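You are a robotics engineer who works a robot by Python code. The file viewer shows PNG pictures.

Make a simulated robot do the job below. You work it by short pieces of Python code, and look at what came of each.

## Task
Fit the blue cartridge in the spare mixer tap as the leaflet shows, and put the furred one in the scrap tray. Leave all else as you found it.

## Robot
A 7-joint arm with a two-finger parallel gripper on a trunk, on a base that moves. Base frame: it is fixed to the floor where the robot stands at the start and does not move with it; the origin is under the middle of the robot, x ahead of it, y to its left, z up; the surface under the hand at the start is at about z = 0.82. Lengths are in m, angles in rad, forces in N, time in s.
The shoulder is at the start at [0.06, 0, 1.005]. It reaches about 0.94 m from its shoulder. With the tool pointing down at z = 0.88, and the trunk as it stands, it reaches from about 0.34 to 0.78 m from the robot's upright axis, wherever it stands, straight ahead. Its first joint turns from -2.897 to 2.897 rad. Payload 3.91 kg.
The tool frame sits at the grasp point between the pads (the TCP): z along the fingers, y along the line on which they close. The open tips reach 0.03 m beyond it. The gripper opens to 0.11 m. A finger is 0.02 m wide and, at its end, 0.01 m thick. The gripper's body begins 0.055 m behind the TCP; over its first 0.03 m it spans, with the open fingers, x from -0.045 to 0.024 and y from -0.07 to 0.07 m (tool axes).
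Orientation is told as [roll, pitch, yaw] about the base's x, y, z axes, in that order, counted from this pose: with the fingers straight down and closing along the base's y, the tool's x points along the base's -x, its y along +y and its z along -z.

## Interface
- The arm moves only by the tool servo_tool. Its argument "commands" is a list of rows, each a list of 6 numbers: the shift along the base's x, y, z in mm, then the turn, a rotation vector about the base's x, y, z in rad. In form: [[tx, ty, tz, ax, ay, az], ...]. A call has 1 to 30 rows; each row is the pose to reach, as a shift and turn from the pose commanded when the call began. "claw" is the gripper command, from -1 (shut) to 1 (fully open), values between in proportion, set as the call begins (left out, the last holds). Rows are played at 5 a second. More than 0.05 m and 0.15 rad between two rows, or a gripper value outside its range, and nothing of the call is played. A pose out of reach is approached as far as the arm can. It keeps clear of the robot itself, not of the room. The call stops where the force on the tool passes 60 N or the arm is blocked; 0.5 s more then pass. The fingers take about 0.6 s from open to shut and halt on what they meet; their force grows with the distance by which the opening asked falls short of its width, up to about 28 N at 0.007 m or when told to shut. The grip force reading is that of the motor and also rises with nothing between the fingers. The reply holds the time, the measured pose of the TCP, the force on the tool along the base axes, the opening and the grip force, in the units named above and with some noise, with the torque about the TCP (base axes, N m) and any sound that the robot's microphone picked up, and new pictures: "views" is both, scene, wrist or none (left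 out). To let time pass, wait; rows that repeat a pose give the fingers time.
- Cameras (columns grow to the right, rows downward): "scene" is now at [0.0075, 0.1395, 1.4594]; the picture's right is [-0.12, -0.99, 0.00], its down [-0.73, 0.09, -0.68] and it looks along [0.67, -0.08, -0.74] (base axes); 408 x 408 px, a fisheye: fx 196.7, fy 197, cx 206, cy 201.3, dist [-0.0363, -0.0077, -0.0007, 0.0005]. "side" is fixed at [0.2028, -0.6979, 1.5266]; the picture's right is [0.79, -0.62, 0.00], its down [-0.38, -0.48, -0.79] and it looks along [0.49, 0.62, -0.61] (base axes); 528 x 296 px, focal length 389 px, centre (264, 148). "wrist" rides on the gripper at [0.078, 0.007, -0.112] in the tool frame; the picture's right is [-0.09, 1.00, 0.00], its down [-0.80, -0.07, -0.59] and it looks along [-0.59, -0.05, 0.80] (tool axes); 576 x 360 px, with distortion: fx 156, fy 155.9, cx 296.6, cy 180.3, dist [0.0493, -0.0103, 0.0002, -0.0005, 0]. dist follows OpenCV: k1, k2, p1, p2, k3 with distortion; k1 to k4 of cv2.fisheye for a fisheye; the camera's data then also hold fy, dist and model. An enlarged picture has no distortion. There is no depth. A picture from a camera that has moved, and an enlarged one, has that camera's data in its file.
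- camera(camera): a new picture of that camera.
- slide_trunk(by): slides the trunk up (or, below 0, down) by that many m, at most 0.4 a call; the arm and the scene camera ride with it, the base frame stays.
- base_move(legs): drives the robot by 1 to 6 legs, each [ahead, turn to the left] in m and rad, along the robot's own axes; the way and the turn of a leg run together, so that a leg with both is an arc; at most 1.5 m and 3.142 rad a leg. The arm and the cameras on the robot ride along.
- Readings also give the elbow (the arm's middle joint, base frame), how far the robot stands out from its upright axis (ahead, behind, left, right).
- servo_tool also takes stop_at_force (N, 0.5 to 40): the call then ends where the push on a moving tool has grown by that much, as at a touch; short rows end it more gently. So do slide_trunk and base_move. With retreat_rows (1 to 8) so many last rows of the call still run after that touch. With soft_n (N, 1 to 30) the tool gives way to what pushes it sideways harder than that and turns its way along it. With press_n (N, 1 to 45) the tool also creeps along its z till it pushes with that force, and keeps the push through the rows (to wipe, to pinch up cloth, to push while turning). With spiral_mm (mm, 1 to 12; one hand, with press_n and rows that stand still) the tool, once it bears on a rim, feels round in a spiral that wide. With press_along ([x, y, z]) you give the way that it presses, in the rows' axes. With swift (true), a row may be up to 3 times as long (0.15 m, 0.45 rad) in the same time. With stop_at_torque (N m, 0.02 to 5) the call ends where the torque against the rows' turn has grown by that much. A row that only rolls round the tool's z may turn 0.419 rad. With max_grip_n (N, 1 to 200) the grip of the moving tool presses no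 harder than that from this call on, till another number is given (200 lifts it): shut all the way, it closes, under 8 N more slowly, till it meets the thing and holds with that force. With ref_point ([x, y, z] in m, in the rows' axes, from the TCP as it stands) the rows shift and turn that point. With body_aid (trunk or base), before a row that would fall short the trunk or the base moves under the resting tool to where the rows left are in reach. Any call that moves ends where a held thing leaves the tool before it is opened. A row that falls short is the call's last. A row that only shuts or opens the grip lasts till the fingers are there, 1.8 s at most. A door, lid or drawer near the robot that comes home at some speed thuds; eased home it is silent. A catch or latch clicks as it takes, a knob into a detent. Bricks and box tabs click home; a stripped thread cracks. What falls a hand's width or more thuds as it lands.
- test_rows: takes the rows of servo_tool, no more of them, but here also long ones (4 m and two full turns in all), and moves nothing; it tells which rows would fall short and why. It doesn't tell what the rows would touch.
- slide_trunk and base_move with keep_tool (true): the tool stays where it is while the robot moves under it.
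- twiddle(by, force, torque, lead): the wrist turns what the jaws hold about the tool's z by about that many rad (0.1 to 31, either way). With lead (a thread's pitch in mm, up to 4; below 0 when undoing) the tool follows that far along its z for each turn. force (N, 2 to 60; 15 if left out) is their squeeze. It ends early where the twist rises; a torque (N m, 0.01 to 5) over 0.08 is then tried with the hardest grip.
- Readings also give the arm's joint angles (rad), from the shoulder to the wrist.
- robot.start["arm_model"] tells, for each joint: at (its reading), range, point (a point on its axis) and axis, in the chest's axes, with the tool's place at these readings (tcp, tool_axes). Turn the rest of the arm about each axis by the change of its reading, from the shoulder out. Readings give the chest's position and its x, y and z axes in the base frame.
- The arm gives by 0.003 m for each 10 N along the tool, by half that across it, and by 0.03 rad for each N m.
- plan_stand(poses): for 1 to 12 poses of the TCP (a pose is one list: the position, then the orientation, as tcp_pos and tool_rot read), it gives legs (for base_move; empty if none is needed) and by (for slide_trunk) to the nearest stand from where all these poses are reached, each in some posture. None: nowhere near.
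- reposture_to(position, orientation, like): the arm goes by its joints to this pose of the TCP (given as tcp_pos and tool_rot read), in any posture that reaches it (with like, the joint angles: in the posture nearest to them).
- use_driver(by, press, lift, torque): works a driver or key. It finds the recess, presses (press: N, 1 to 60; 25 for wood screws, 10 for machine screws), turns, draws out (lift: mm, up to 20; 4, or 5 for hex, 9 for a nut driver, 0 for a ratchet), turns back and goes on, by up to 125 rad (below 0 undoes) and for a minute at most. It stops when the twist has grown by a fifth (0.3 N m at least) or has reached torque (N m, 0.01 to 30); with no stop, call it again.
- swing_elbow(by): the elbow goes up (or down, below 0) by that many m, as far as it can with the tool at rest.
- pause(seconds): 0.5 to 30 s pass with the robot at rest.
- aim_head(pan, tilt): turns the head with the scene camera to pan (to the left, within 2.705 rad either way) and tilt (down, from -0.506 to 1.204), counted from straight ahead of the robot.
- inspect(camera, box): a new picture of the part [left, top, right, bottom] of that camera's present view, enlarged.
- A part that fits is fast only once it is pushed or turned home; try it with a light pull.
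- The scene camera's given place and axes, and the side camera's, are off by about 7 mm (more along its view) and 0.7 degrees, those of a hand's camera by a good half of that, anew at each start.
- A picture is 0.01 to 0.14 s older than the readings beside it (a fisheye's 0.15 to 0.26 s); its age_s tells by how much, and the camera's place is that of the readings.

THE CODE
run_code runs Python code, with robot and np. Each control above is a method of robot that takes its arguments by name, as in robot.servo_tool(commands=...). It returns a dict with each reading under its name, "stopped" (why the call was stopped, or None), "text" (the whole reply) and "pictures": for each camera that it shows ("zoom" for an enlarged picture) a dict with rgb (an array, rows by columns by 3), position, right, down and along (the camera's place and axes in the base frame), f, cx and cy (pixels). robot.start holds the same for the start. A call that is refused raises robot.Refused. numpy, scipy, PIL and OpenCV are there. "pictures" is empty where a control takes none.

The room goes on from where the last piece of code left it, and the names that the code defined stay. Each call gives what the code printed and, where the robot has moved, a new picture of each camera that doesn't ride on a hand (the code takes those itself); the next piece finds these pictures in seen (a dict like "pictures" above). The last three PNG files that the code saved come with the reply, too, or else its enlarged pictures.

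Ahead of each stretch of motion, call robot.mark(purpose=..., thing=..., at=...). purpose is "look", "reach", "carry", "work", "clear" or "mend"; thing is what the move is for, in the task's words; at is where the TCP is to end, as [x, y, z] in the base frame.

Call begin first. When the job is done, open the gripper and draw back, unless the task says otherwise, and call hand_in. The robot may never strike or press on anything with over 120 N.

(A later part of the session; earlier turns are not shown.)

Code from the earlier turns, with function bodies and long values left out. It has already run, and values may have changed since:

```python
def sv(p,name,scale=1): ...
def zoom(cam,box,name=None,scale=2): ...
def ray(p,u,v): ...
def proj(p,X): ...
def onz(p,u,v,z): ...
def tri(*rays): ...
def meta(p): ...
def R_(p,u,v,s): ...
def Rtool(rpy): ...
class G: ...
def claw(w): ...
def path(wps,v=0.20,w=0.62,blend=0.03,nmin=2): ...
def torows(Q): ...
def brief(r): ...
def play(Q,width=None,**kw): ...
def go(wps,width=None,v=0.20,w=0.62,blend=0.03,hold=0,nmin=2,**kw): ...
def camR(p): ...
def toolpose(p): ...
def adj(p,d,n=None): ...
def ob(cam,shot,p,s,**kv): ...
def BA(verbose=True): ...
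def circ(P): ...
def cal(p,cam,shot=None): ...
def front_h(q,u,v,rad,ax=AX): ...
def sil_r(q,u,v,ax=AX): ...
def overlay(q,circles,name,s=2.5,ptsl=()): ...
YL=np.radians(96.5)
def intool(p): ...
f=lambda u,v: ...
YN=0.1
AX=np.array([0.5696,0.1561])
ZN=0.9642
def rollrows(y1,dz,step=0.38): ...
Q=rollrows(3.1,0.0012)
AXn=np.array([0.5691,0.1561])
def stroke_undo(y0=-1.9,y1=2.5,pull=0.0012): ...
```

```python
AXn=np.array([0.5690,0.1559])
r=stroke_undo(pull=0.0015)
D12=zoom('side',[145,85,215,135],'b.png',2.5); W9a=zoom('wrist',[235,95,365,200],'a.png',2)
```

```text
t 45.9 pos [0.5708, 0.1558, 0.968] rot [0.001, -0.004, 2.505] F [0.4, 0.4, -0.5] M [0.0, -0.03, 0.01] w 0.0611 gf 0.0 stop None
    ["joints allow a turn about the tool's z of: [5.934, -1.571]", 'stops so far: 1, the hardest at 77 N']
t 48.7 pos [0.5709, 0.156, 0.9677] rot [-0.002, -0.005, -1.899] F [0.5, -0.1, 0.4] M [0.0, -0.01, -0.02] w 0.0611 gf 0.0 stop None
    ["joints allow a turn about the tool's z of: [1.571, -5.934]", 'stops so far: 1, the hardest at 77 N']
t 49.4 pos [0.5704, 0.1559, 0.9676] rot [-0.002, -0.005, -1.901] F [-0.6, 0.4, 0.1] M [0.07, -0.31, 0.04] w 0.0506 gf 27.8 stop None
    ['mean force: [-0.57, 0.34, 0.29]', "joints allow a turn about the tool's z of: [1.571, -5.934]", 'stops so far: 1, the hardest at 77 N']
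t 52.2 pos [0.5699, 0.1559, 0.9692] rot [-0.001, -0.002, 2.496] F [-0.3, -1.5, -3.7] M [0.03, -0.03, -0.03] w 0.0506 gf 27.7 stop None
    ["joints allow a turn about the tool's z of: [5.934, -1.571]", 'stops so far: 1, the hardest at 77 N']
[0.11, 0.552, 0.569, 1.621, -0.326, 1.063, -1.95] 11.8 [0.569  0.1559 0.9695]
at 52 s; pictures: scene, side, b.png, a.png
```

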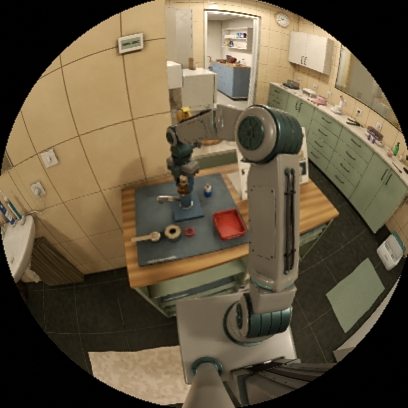

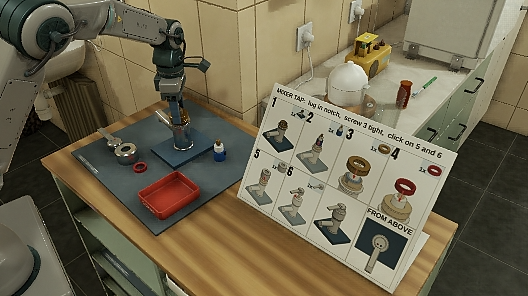

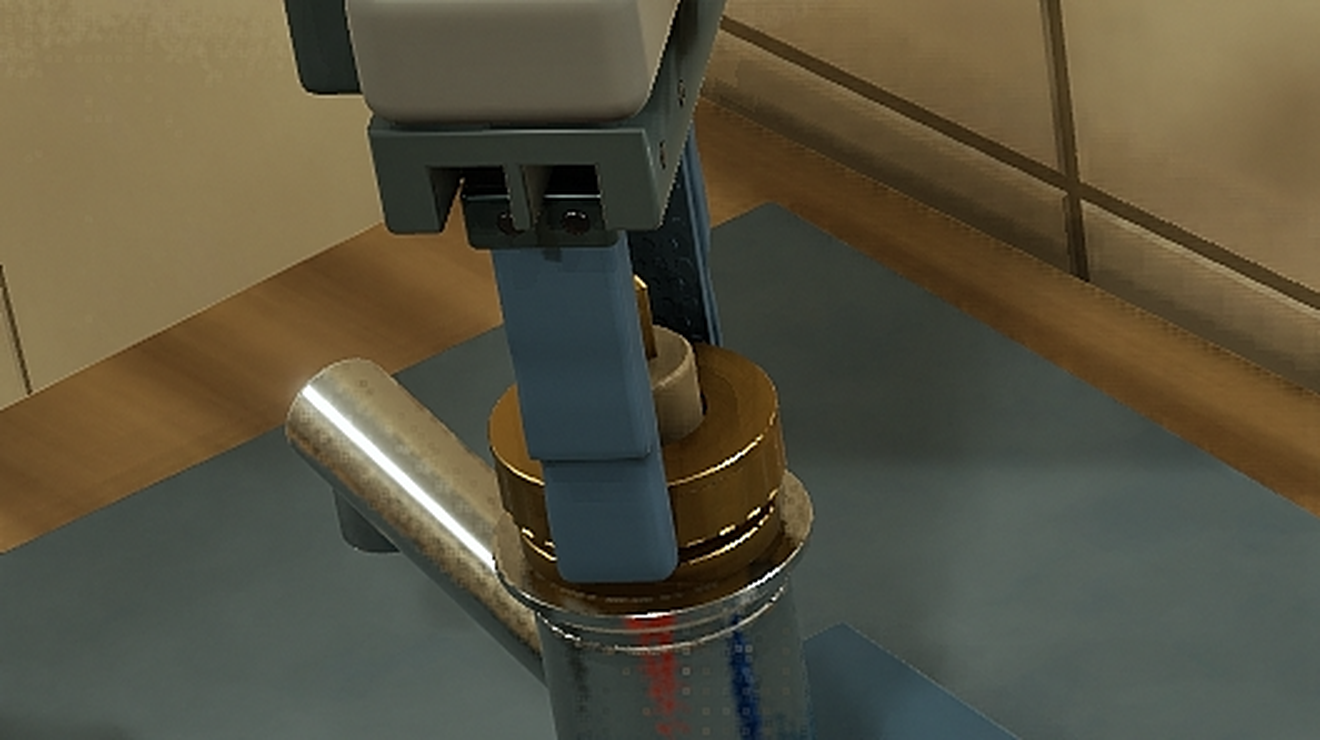

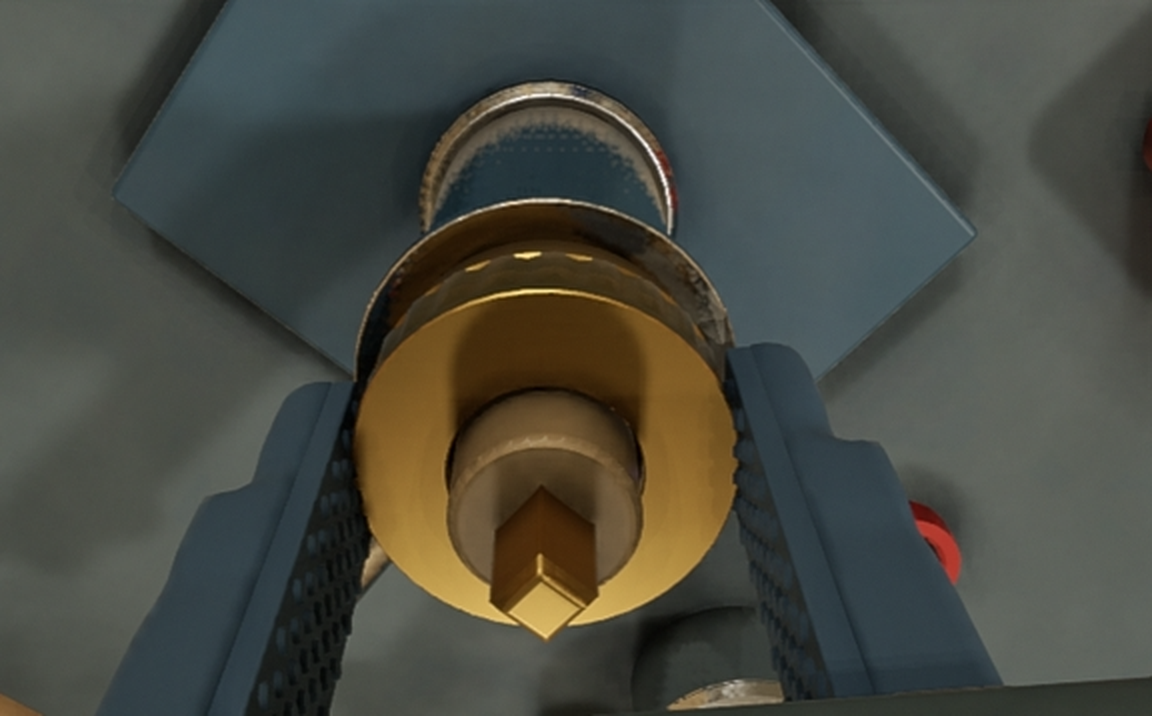

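```python
r=stroke_undo(pull=0.0018)
D13=zoom('side',[145,85,215,135],'b.png',2.5); W10a=zoom('wrist',[235,95,365,200],'a.png',2)
```

```text
t 52.9 pos [0.5704, 0.1563, 0.9697] rot [-0.001, 0.001, 2.503] F [0.0, 0.0, 0.6] M [-0.03, -0.03, 0.01] w 0.0616 gf 0.1 stop None
    ["joints allow a turn about the tool's z of: [5.934, -1.571]", 'stops so far: 1, the hardest at 77 N']
t 55.7 pos [0.5704, 0.1568, 0.9686] rot [0.0, -0.002, -1.902] F [0.1, -0.1, -0.2] M [-0.01, 0.01, -0.03] w 0.0616 gf 0.0 stop None
    ["joints allow a turn about the tool's z of: [1.571, -5.934]", 'stops so far: 1, the hardest at 77 N']
t 56.6 pos [0.5698, 0.1566, 0.97] rot [0.0, 0.0, -1.901] F [1.4, 2.1, 0.1] M [0.09, 0.16, 0.0] w 0.0519 gf 27.7 stop None
    ['mean force: [-0.95, 1.21, -0.17]', "joints allow a turn about the tool's z of: [1.571, -5.934]", 'stops so far: 1, the hardest at 77 N']
t 59.4 pos [0.5708, 0.1556, 0.97] rot [0.002, 0.002, 2.502] F [1.3, -2.3, -3.6] M [0.0, -0.02, -0.03] w 0.0519 gf 28.1 stop None
    ["joints allow a turn about the tool's z of: [5.934, -1.571]", 'stops so far: 1, the hardest at 77 N']
[0.108, 0.552, 0.569, 1.618, -0.332, 1.068, -1.95] 16.200000000000003 [0.569  0.1559 0.9712]
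at 59 s; pictures: scene, side, b.png, a.png
```

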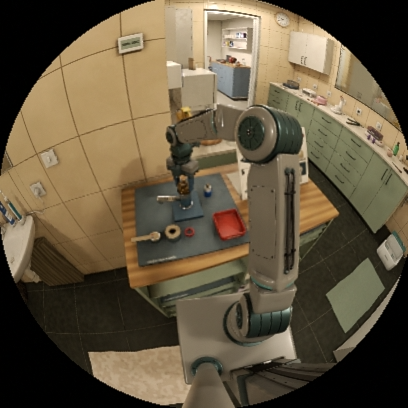

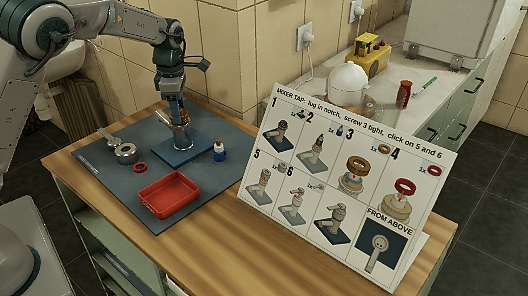

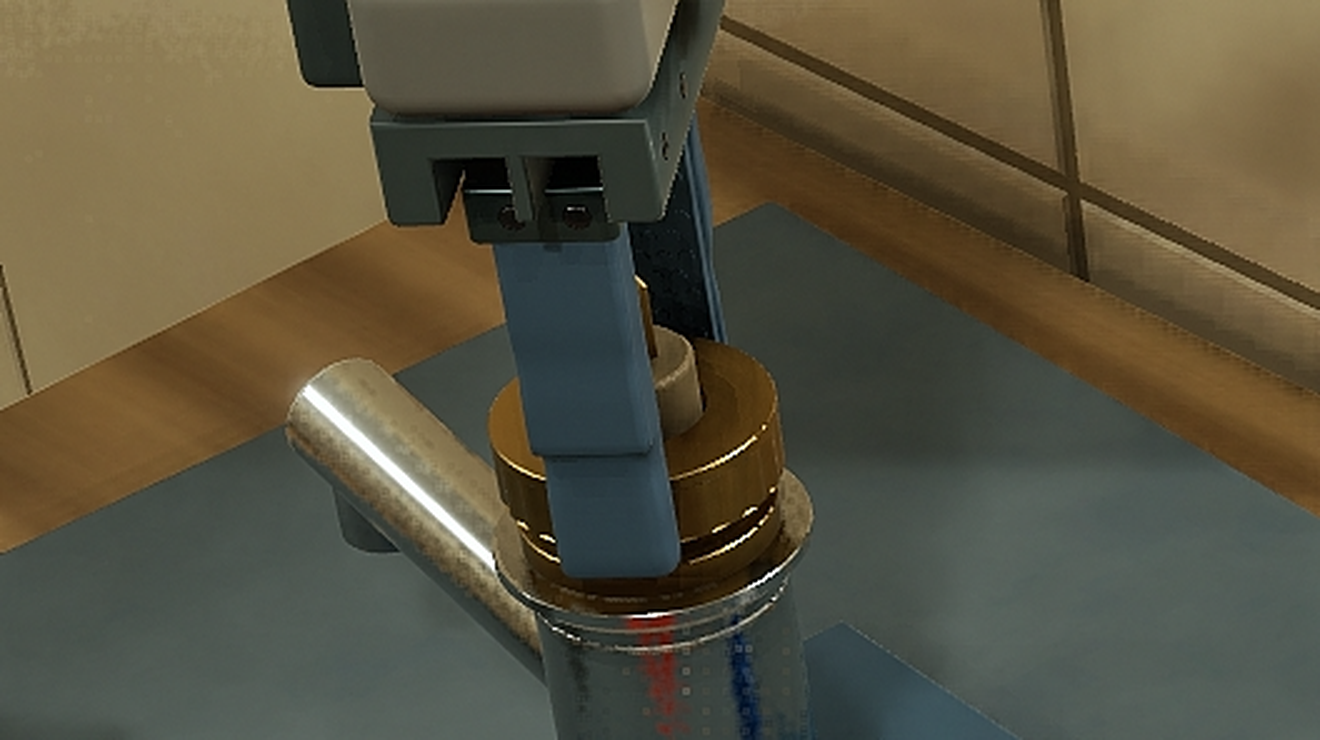

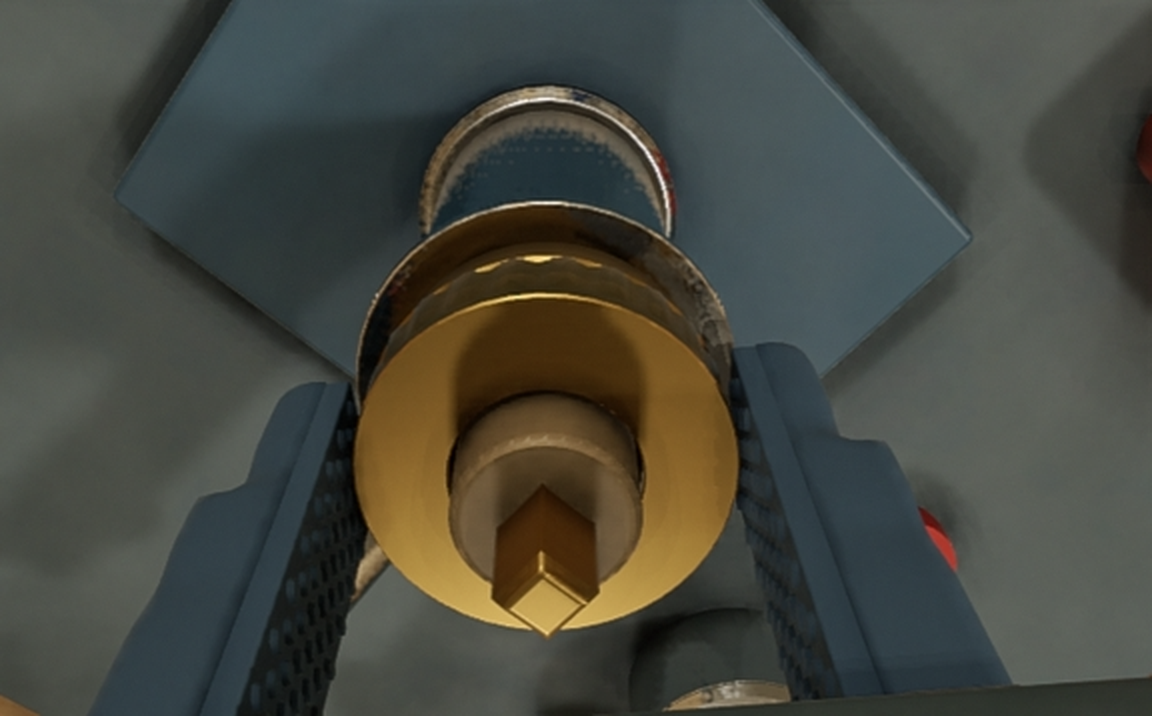

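```python
r=stroke_undo(pull=0.0022)
D14=zoom('side',[145,85,215,135],'b.png',2.5); W11a=zoom('wrist',[235,95,365,200],'a.png',2)
```

```text
t 60.4 pos [0.569, 0.157, 0.9707] rot [0.002, 0.002, 2.498] F [-0.5, 0.0, 0.7] M [-0.03, -0.03, -0.03] w 0.0606 gf 0.1 stop None
    ["joints allow a turn about the tool's z of: [5.934, -1.571]", 'stops so far: 1, the hardest at 77 N']
t 63.1 pos [0.5704, 0.1562, 0.9702] rot [-0.001, -0.001, -1.898] F [-0.5, -0.8, 0.6] M [-0.01, 0.03, 0.0] w 0.0606 gf 0.0 stop None
    ["joints allow a turn about the tool's z of: [1.571, -5.934]", 'stops so far: 1, the hardest at 77 N']
t 63.8 pos [0.5699, 0.1557, 0.97] rot [-0.001, 0.0, -1.9] F [-1.9, -0.5, -0.6] M [0.04, 0.15, 0.02] w 0.0509 gf 27.8 stop None
    ['mean force: [-1.16, 0.26, 0.13]', "joints allow a turn about the tool's z of: [1.571, -5.934]", 'stops so far: 1, the hardest at 77 N']
t 66.7 pos [0.5695, 0.1562, 0.9732] rot [0.005, -0.004, 2.506] F [-0.3, -0.6, -0.1] M [-0.04, 0.01, 0.03] w 0.0509 gf 27.7 stop None
    ["joints allow a turn about the tool's z of: [5.934, -1.571]", 'stops so far: 1, the hardest at 77 N']
[0.11, 0.553, 0.574, 1.609, -0.328, 1.082, -1.953] 20.6 [0.569  0.1559 0.973 ]
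at 67 s; pictures: scene, side, b.png, a.png
```

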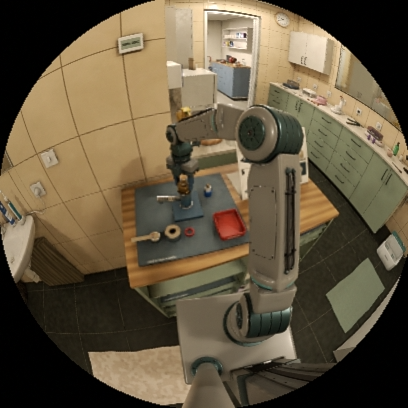

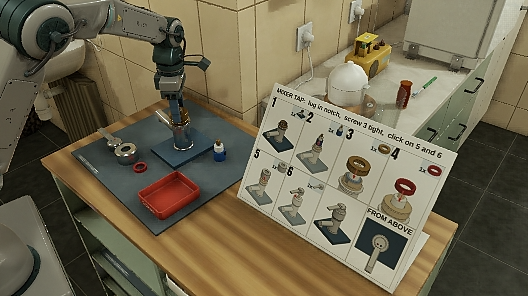

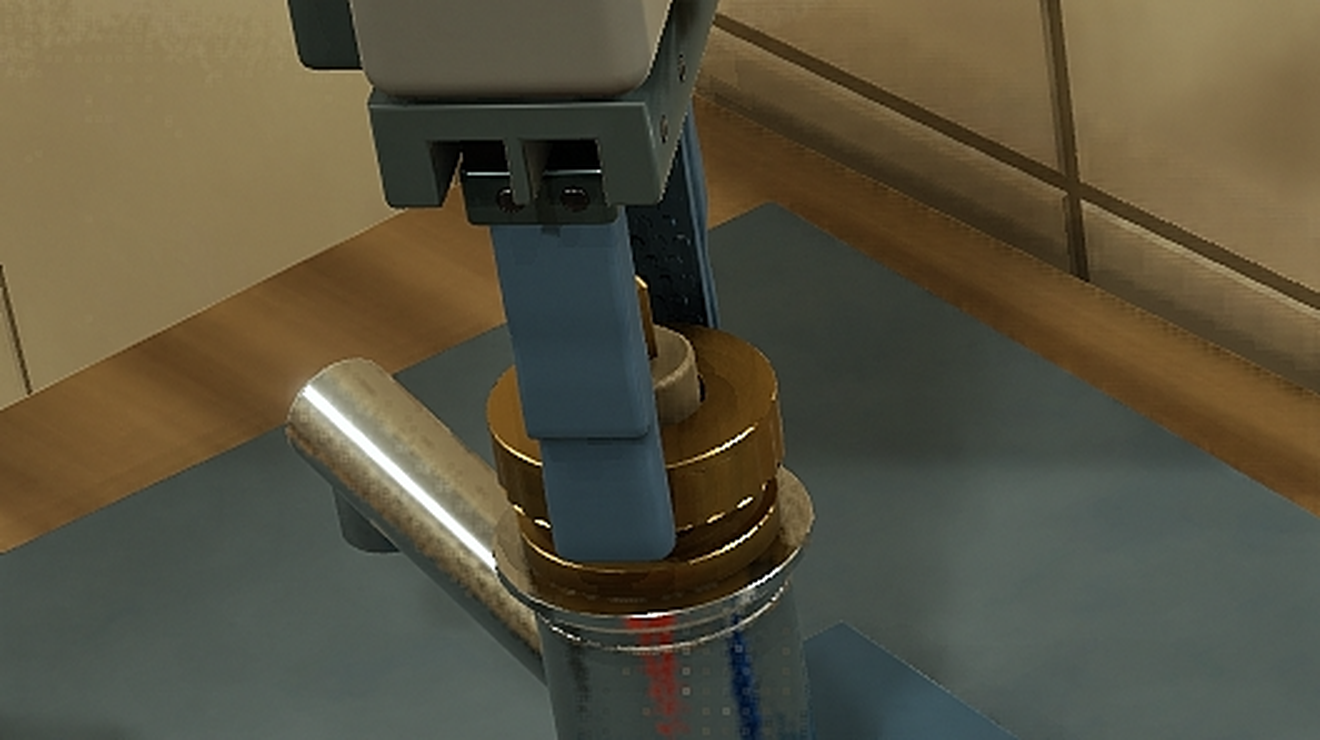

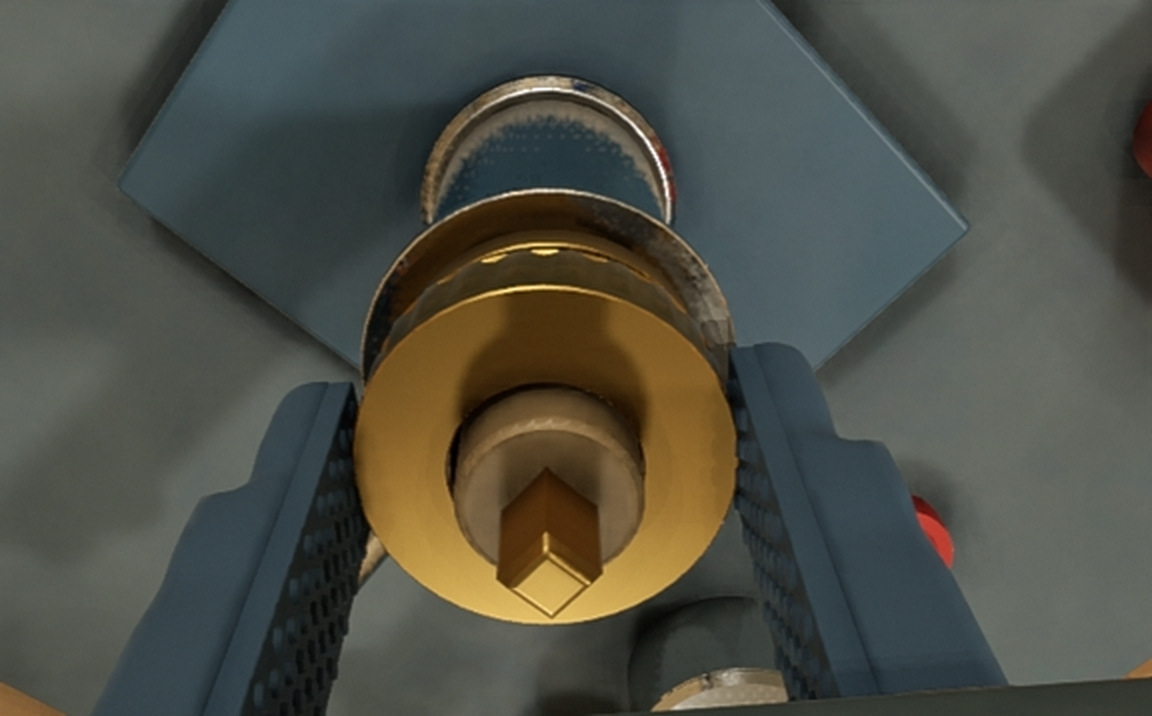

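```python
WN=W11a
PN=np.array([0.436,0.099])
wps=[[*AXn,1.055,2.5],[0.478,0.115,1.02,2.0],[*PN,0.93,YL],[*PN,0.862,YL]]
robot.mark(purpose='carry',thing='brass nut of the mixer tap',at=[*PN,0.86])
r=go(wps,v=0.18,hold=1,views='wrist'); print(toolpose(r['pictures']['wrist'])[0])
D15=zoom('side',[145,85,215,135],'b.png',2.5); D16=zoom('side',[115,145,175,185],'c.png',2); S15=zoom('scene',[168,168,202,202],'a.png',2.5)
```

```text
t 69.7 pos [0.4351, 0.0972, 0.8639] rot [-0.001, 0.0, 1.682] F [-0.8, -0.2, -1.2] M [0.04, -0.01, 0.02] w 0.0509 gf 27.8 stop None
    ["joints allow a turn about the tool's z of: [5.411, -2.618]", 'stops so far: 1, the hardest at 77 N']
[0.4359 0.0984 0.8627]
at 70 s; pictures: scene, side, b.png, c.png, a.png
```

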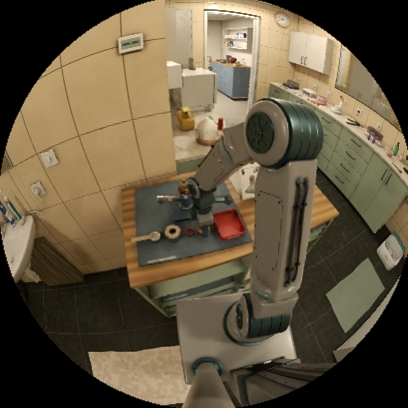

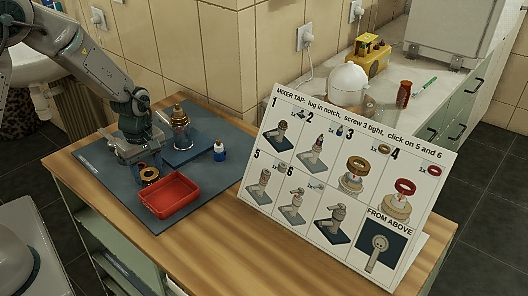

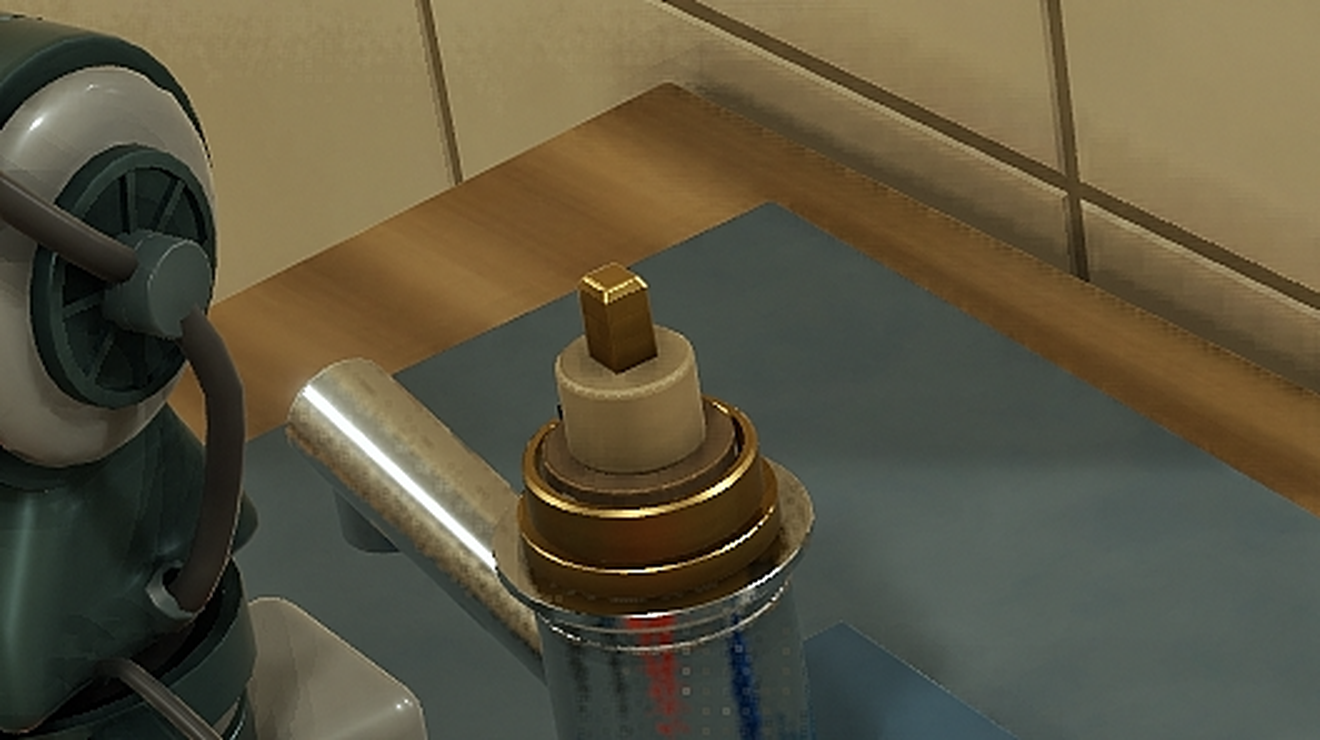

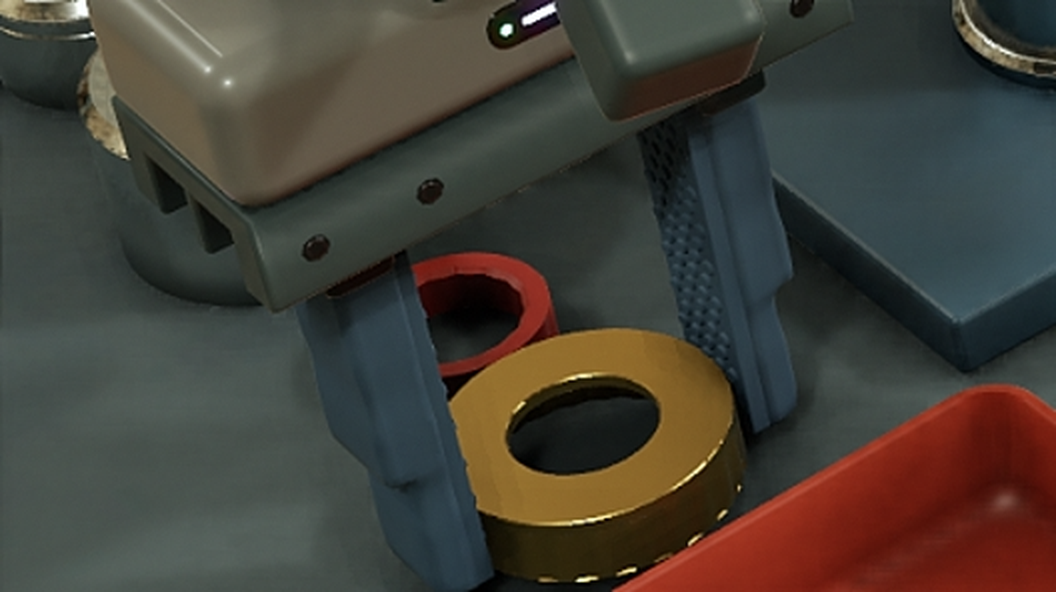

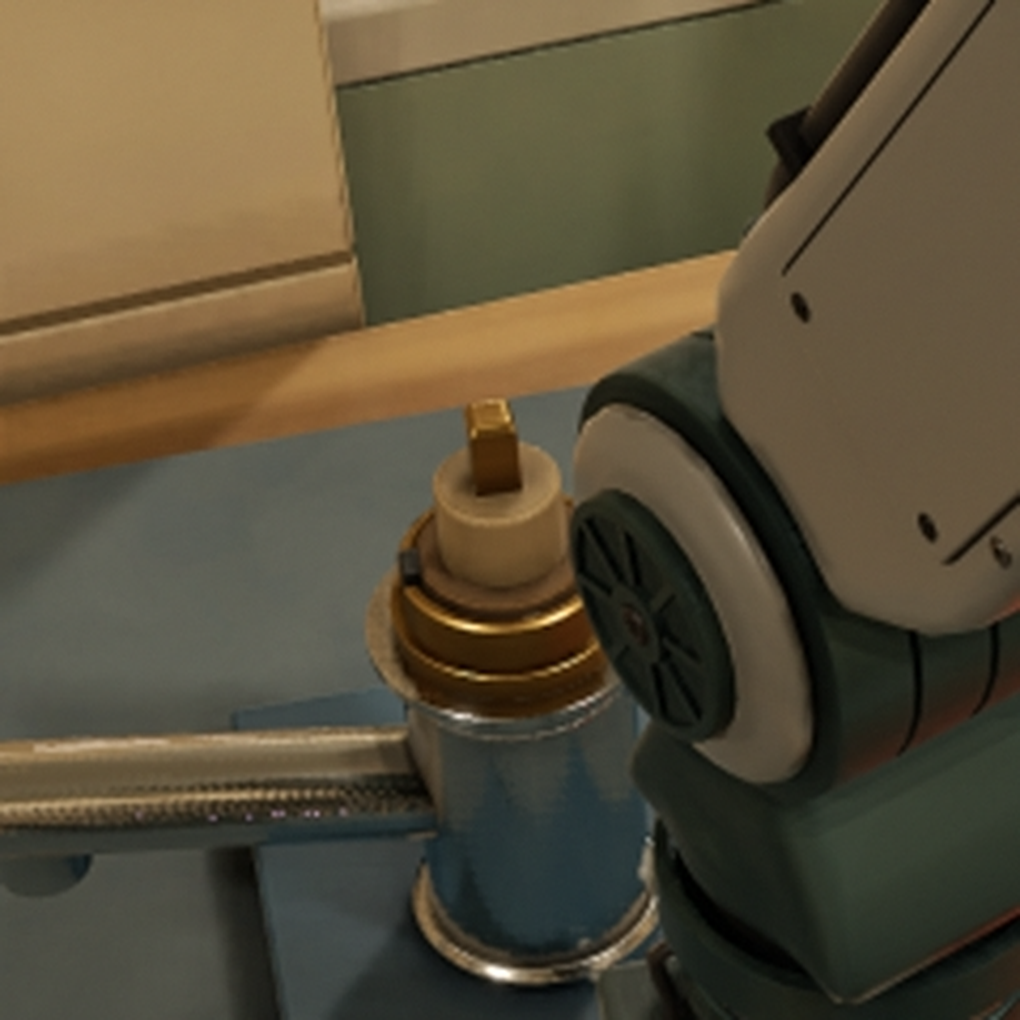

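```python
r=play([[*PN,0.8603,YL],[*PN,0.859,YL],[*PN,0.859,YL]],stop_at_force=4,views='wrist'); print(toolpose(r['pictures']['wrist'])[0])
q=cal(D15,'side')
for n,p,rr in [('white top',(628,397),.0128),('white bot',(636,471),.0128),('body top',(638,492),.0175),('neck top',(642,512),.0205),('step',(645,571),.0235)]:
    print(n,front_h(q,*f(*p),rr,AX+np.array([0.0005,0])))
print('neck r',sil_r(q,*f(523,465),AX),sil_r(q,*f(760,440),AX),'body',sil_r(q,*f(542,450),AX),sil_r(q,*f(736,430),AX))
```

```text
t 70.5 pos [0.4362, 0.0979, 0.8592] rot [-0.001, 0.0, 1.682] F [-0.4, 0.1, -0.2] M [0.02, -0.01, 0.03] w 0.0509 gf 27.7 stop None
    ["joints allow a turn about the tool's z of: [5.411, -2.618]", 'stops so far: 1, the hardest at 77 N']
[0.4371 0.099  0.8609]
white top 0.9631504283455788
white bot 0.9472996181047793
body top 0.9457488661144409
neck top 0.9433019552497853
step 0.9324599401155943
neck r -0.021099228295243133 0.021969272058103506 body -0.017263136088219888 0.017923593748779054
at 71 s; pictures: scene, side
```

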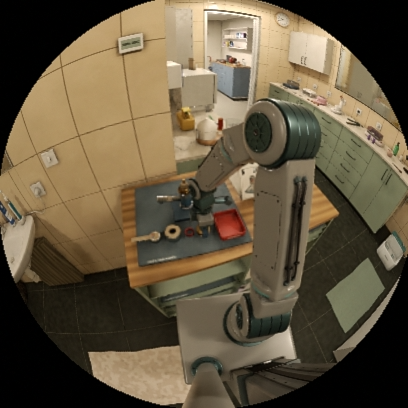

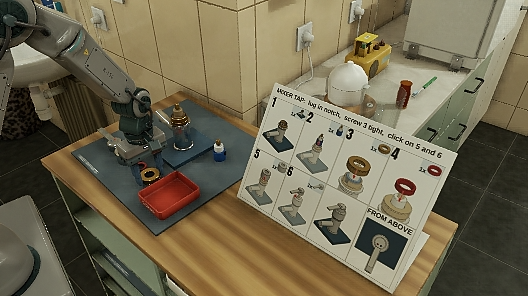

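```python
robot.mark(purpose='clear',thing='brass nut of the mixer tap',at=[*PN,0.859])
r=play([[*PN,0.859,YL]]*2,width=0.061)
assert not r['stopped']
AXc=np.array([0.5693,0.1562])
robot.mark(purpose='reach',thing='furred cartridge',at=[*AXc,0.9785])
r=go([[*PN,0.93,YL],[0.478,0.115,1.03,YL],[*AXc,1.05,YL],[*AXc,0.9785,YL]],views='wrist')
W12=r['pictures']['wrist']
D17=zoom('side',[145,80,215,130],'b.png',2.5); W12a=zoom('wrist',[235,95,365,200],'a.png',2.5); W12b=zoom('wrist',[190,20,390,160],'c.png',2.5)
print(toolpose(W12)[0])
```

```text
t 71.3 pos [0.4361, 0.098, 0.8591] rot [-0.001, 0.0, 1.682] F [-0.1, -0.5, -0.2] M [0.01, 0.0, 0.0] w 0.0613 gf 0.1 stop None
    ['mean force: [-0.25, -0.36, -0.33]', "joints allow a turn about the tool's z of: [5.411, -2.618]", 'stops so far: 1, the hardest at 77 N']
t 74.1 pos [0.5703, 0.1557, 0.9788] rot [-0.001, 0.0, 1.682] F [0.4, 0.0, 0.7] M [0.04, 0.04, 0.05] w 0.0613 gf 0.1 stop None
    ["joints allow a turn about the tool's z of: [5.236, -2.443]", 'stops so far: 1, the hardest at 77 N']
[0.5702 0.156  0.9786]
at 74 s; pictures: scene, side, b.png, a.png, c.png
```

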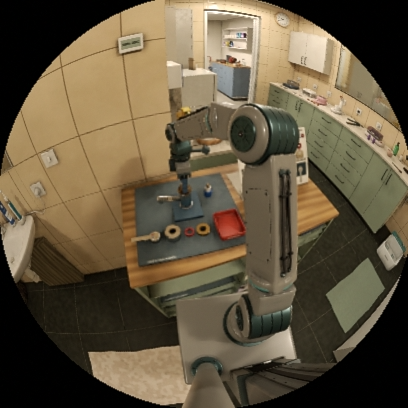

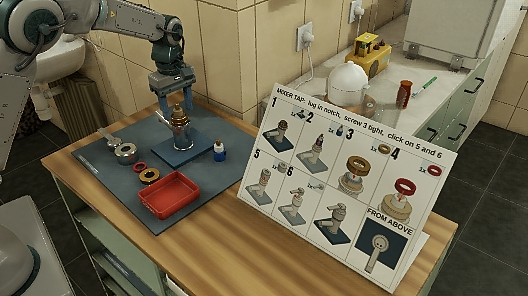

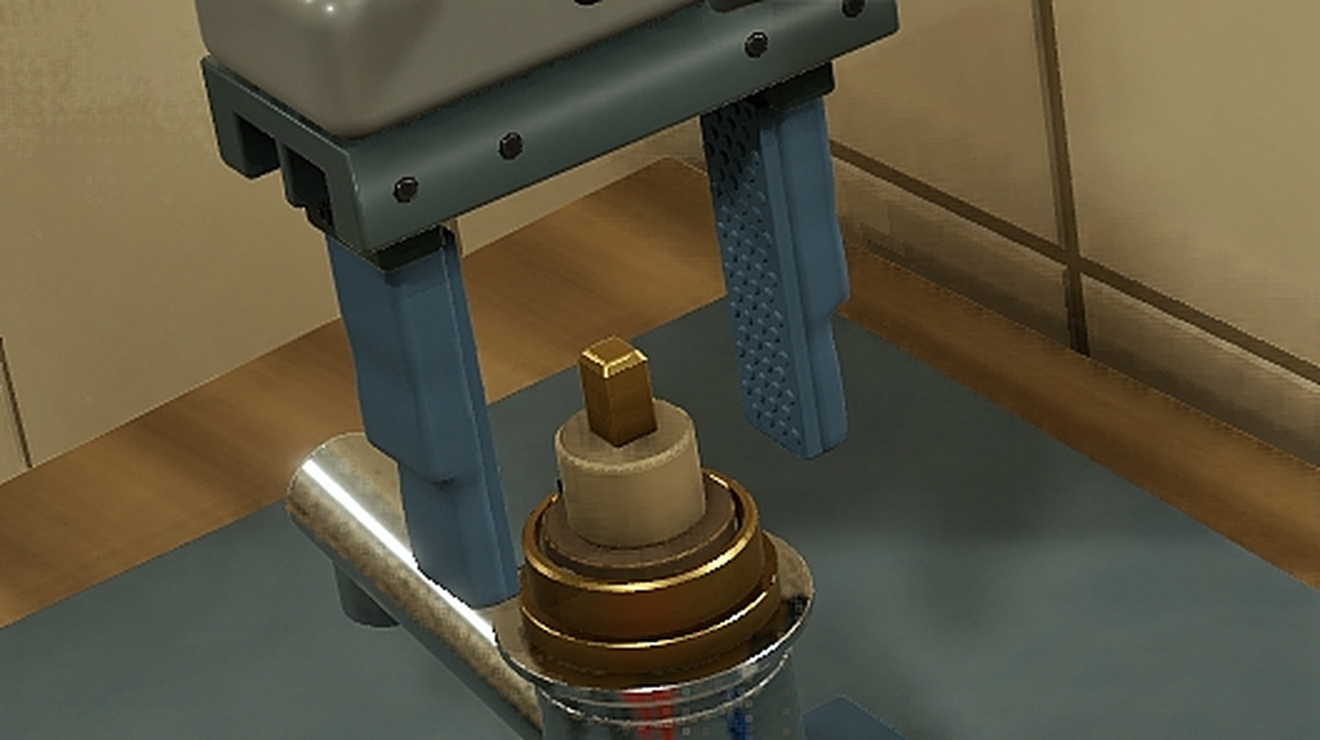

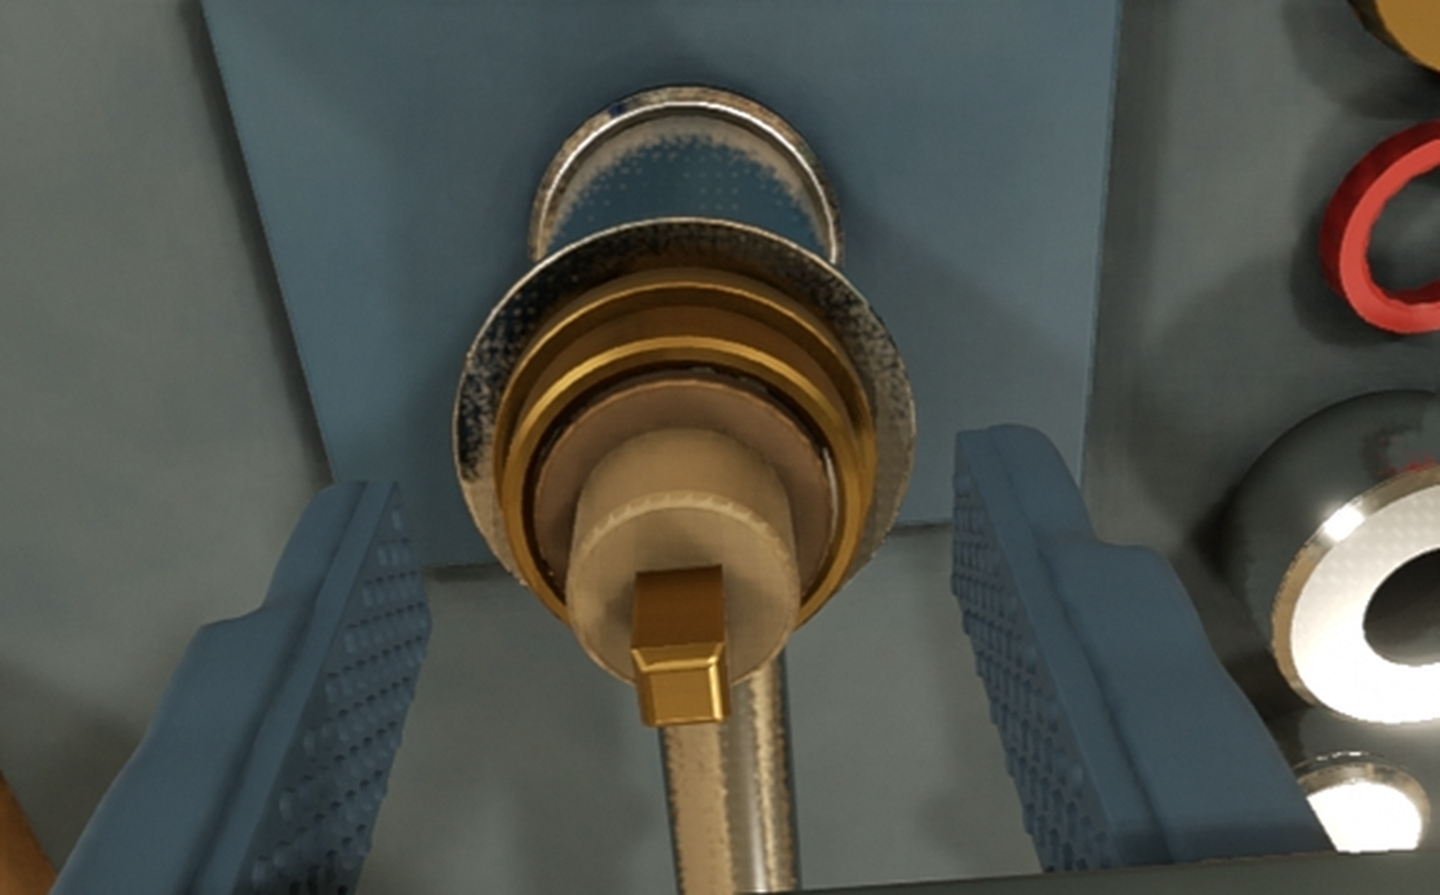

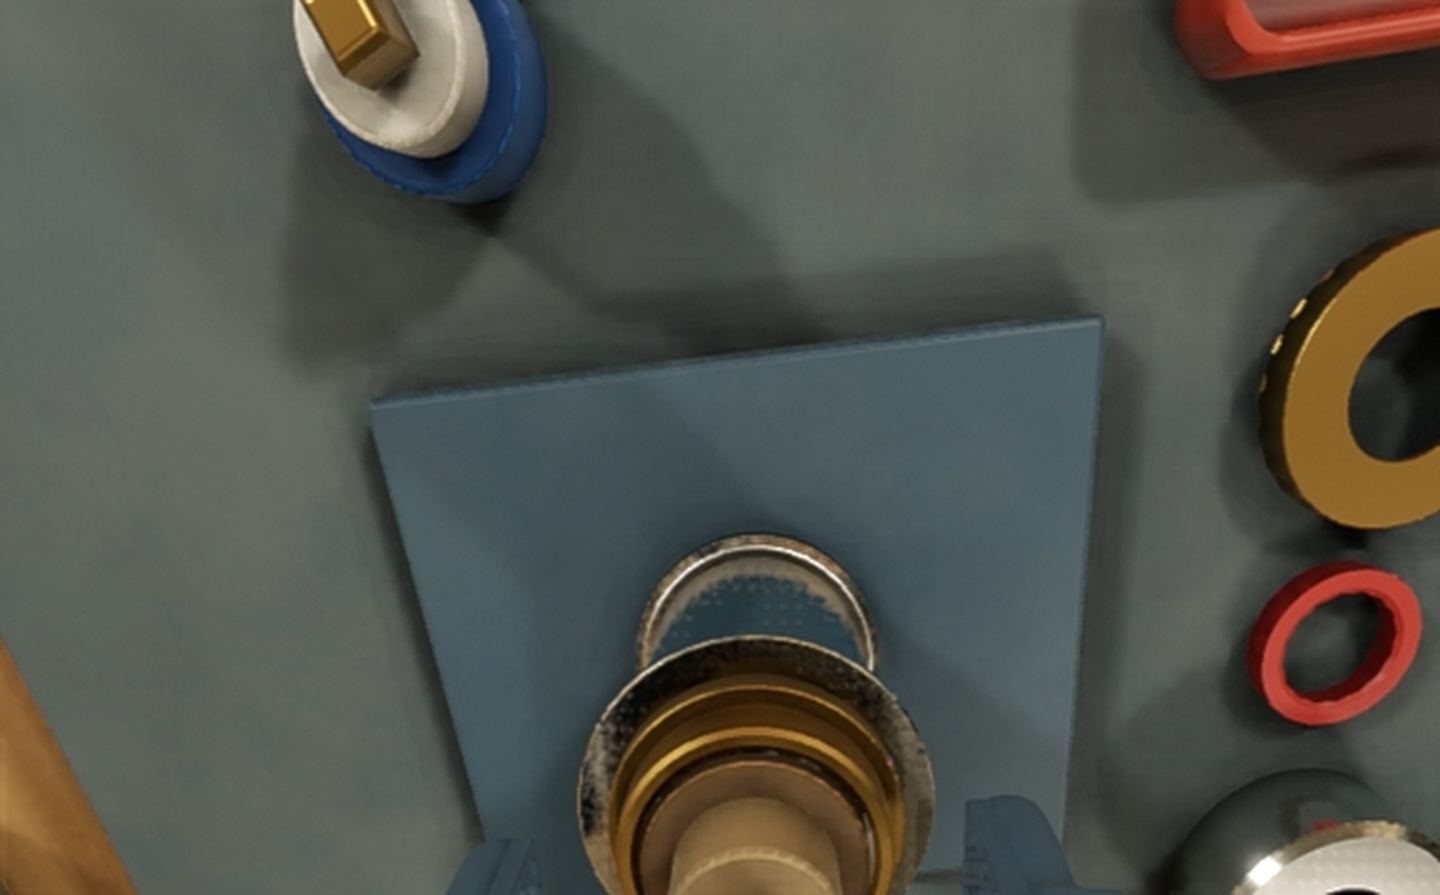

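```python
q=intool(W12a)
print('white',circ([onz(q,*f(u,v),.963) for u,v in[(683,500),(570,595),(799,590),(600,528),(768,524),(600,664),(770,660)]]),[onz(q,*f(u,v),.9808) for u,v in[(643,670),(714,665),(720,716),(649,721)]])
r=play([[*AXc,0.9785,YL]]*3,width=0.0)
WO=zoom('wrist',[235,95,365,200])
if 0.022<r['gripper_width']<0.028:
    robot.mark(purpose='work',thing='furred cartridge',at=[*AXc,0.993])
    r=go([[*AXc,0.993,YL]],v=0.025,stop_at_force=20,views='wrist')
zoom('side',[145,80,215,130],'b.png',2.5); WO2=zoom('wrist',[235,95,365,200],'a.png',2.5)
```

```text
white (array([0.569 , 0.1567]), np.float64(0.012305731126417974), np.float64(0.00020320519333839312)) [array([0.573 , 0.1538, 0.9808]), array([0.5662, 0.1531, 0.9808]), array([0.5654, 0.1591, 0.9808]), array([0.5724, 0.1598, 0.9808])]
t 75.3 pos [0.5689, 0.1564, 0.9783] rot [-0.002, 0.0, 1.682] F [0.6, -0.3, -0.2] M [-0.04, 0.01, -0.02] w 0.0234 gf 28.0 stop None
    ['mean force: [0.12, -0.13, 0.39]', "joints allow a turn about the tool's z of: [5.236, -2.443]", 'stops so far: 1, the hardest at 77 N']
t 76.8 pos [0.5692, 0.1553, 0.9947] rot [-0.001, 0.0, 1.682] F [-0.7, -0.3, 0.0] M [0.04, -0.01, -0.01] w 0.0234 gf 27.8 stop None
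    ["joints allow a turn about the tool's z of: [5.236, -2.443]", 'stops so far: 1, the hardest at 77 N']
at 77 s; pictures: scene, side, b.png, a.png
```

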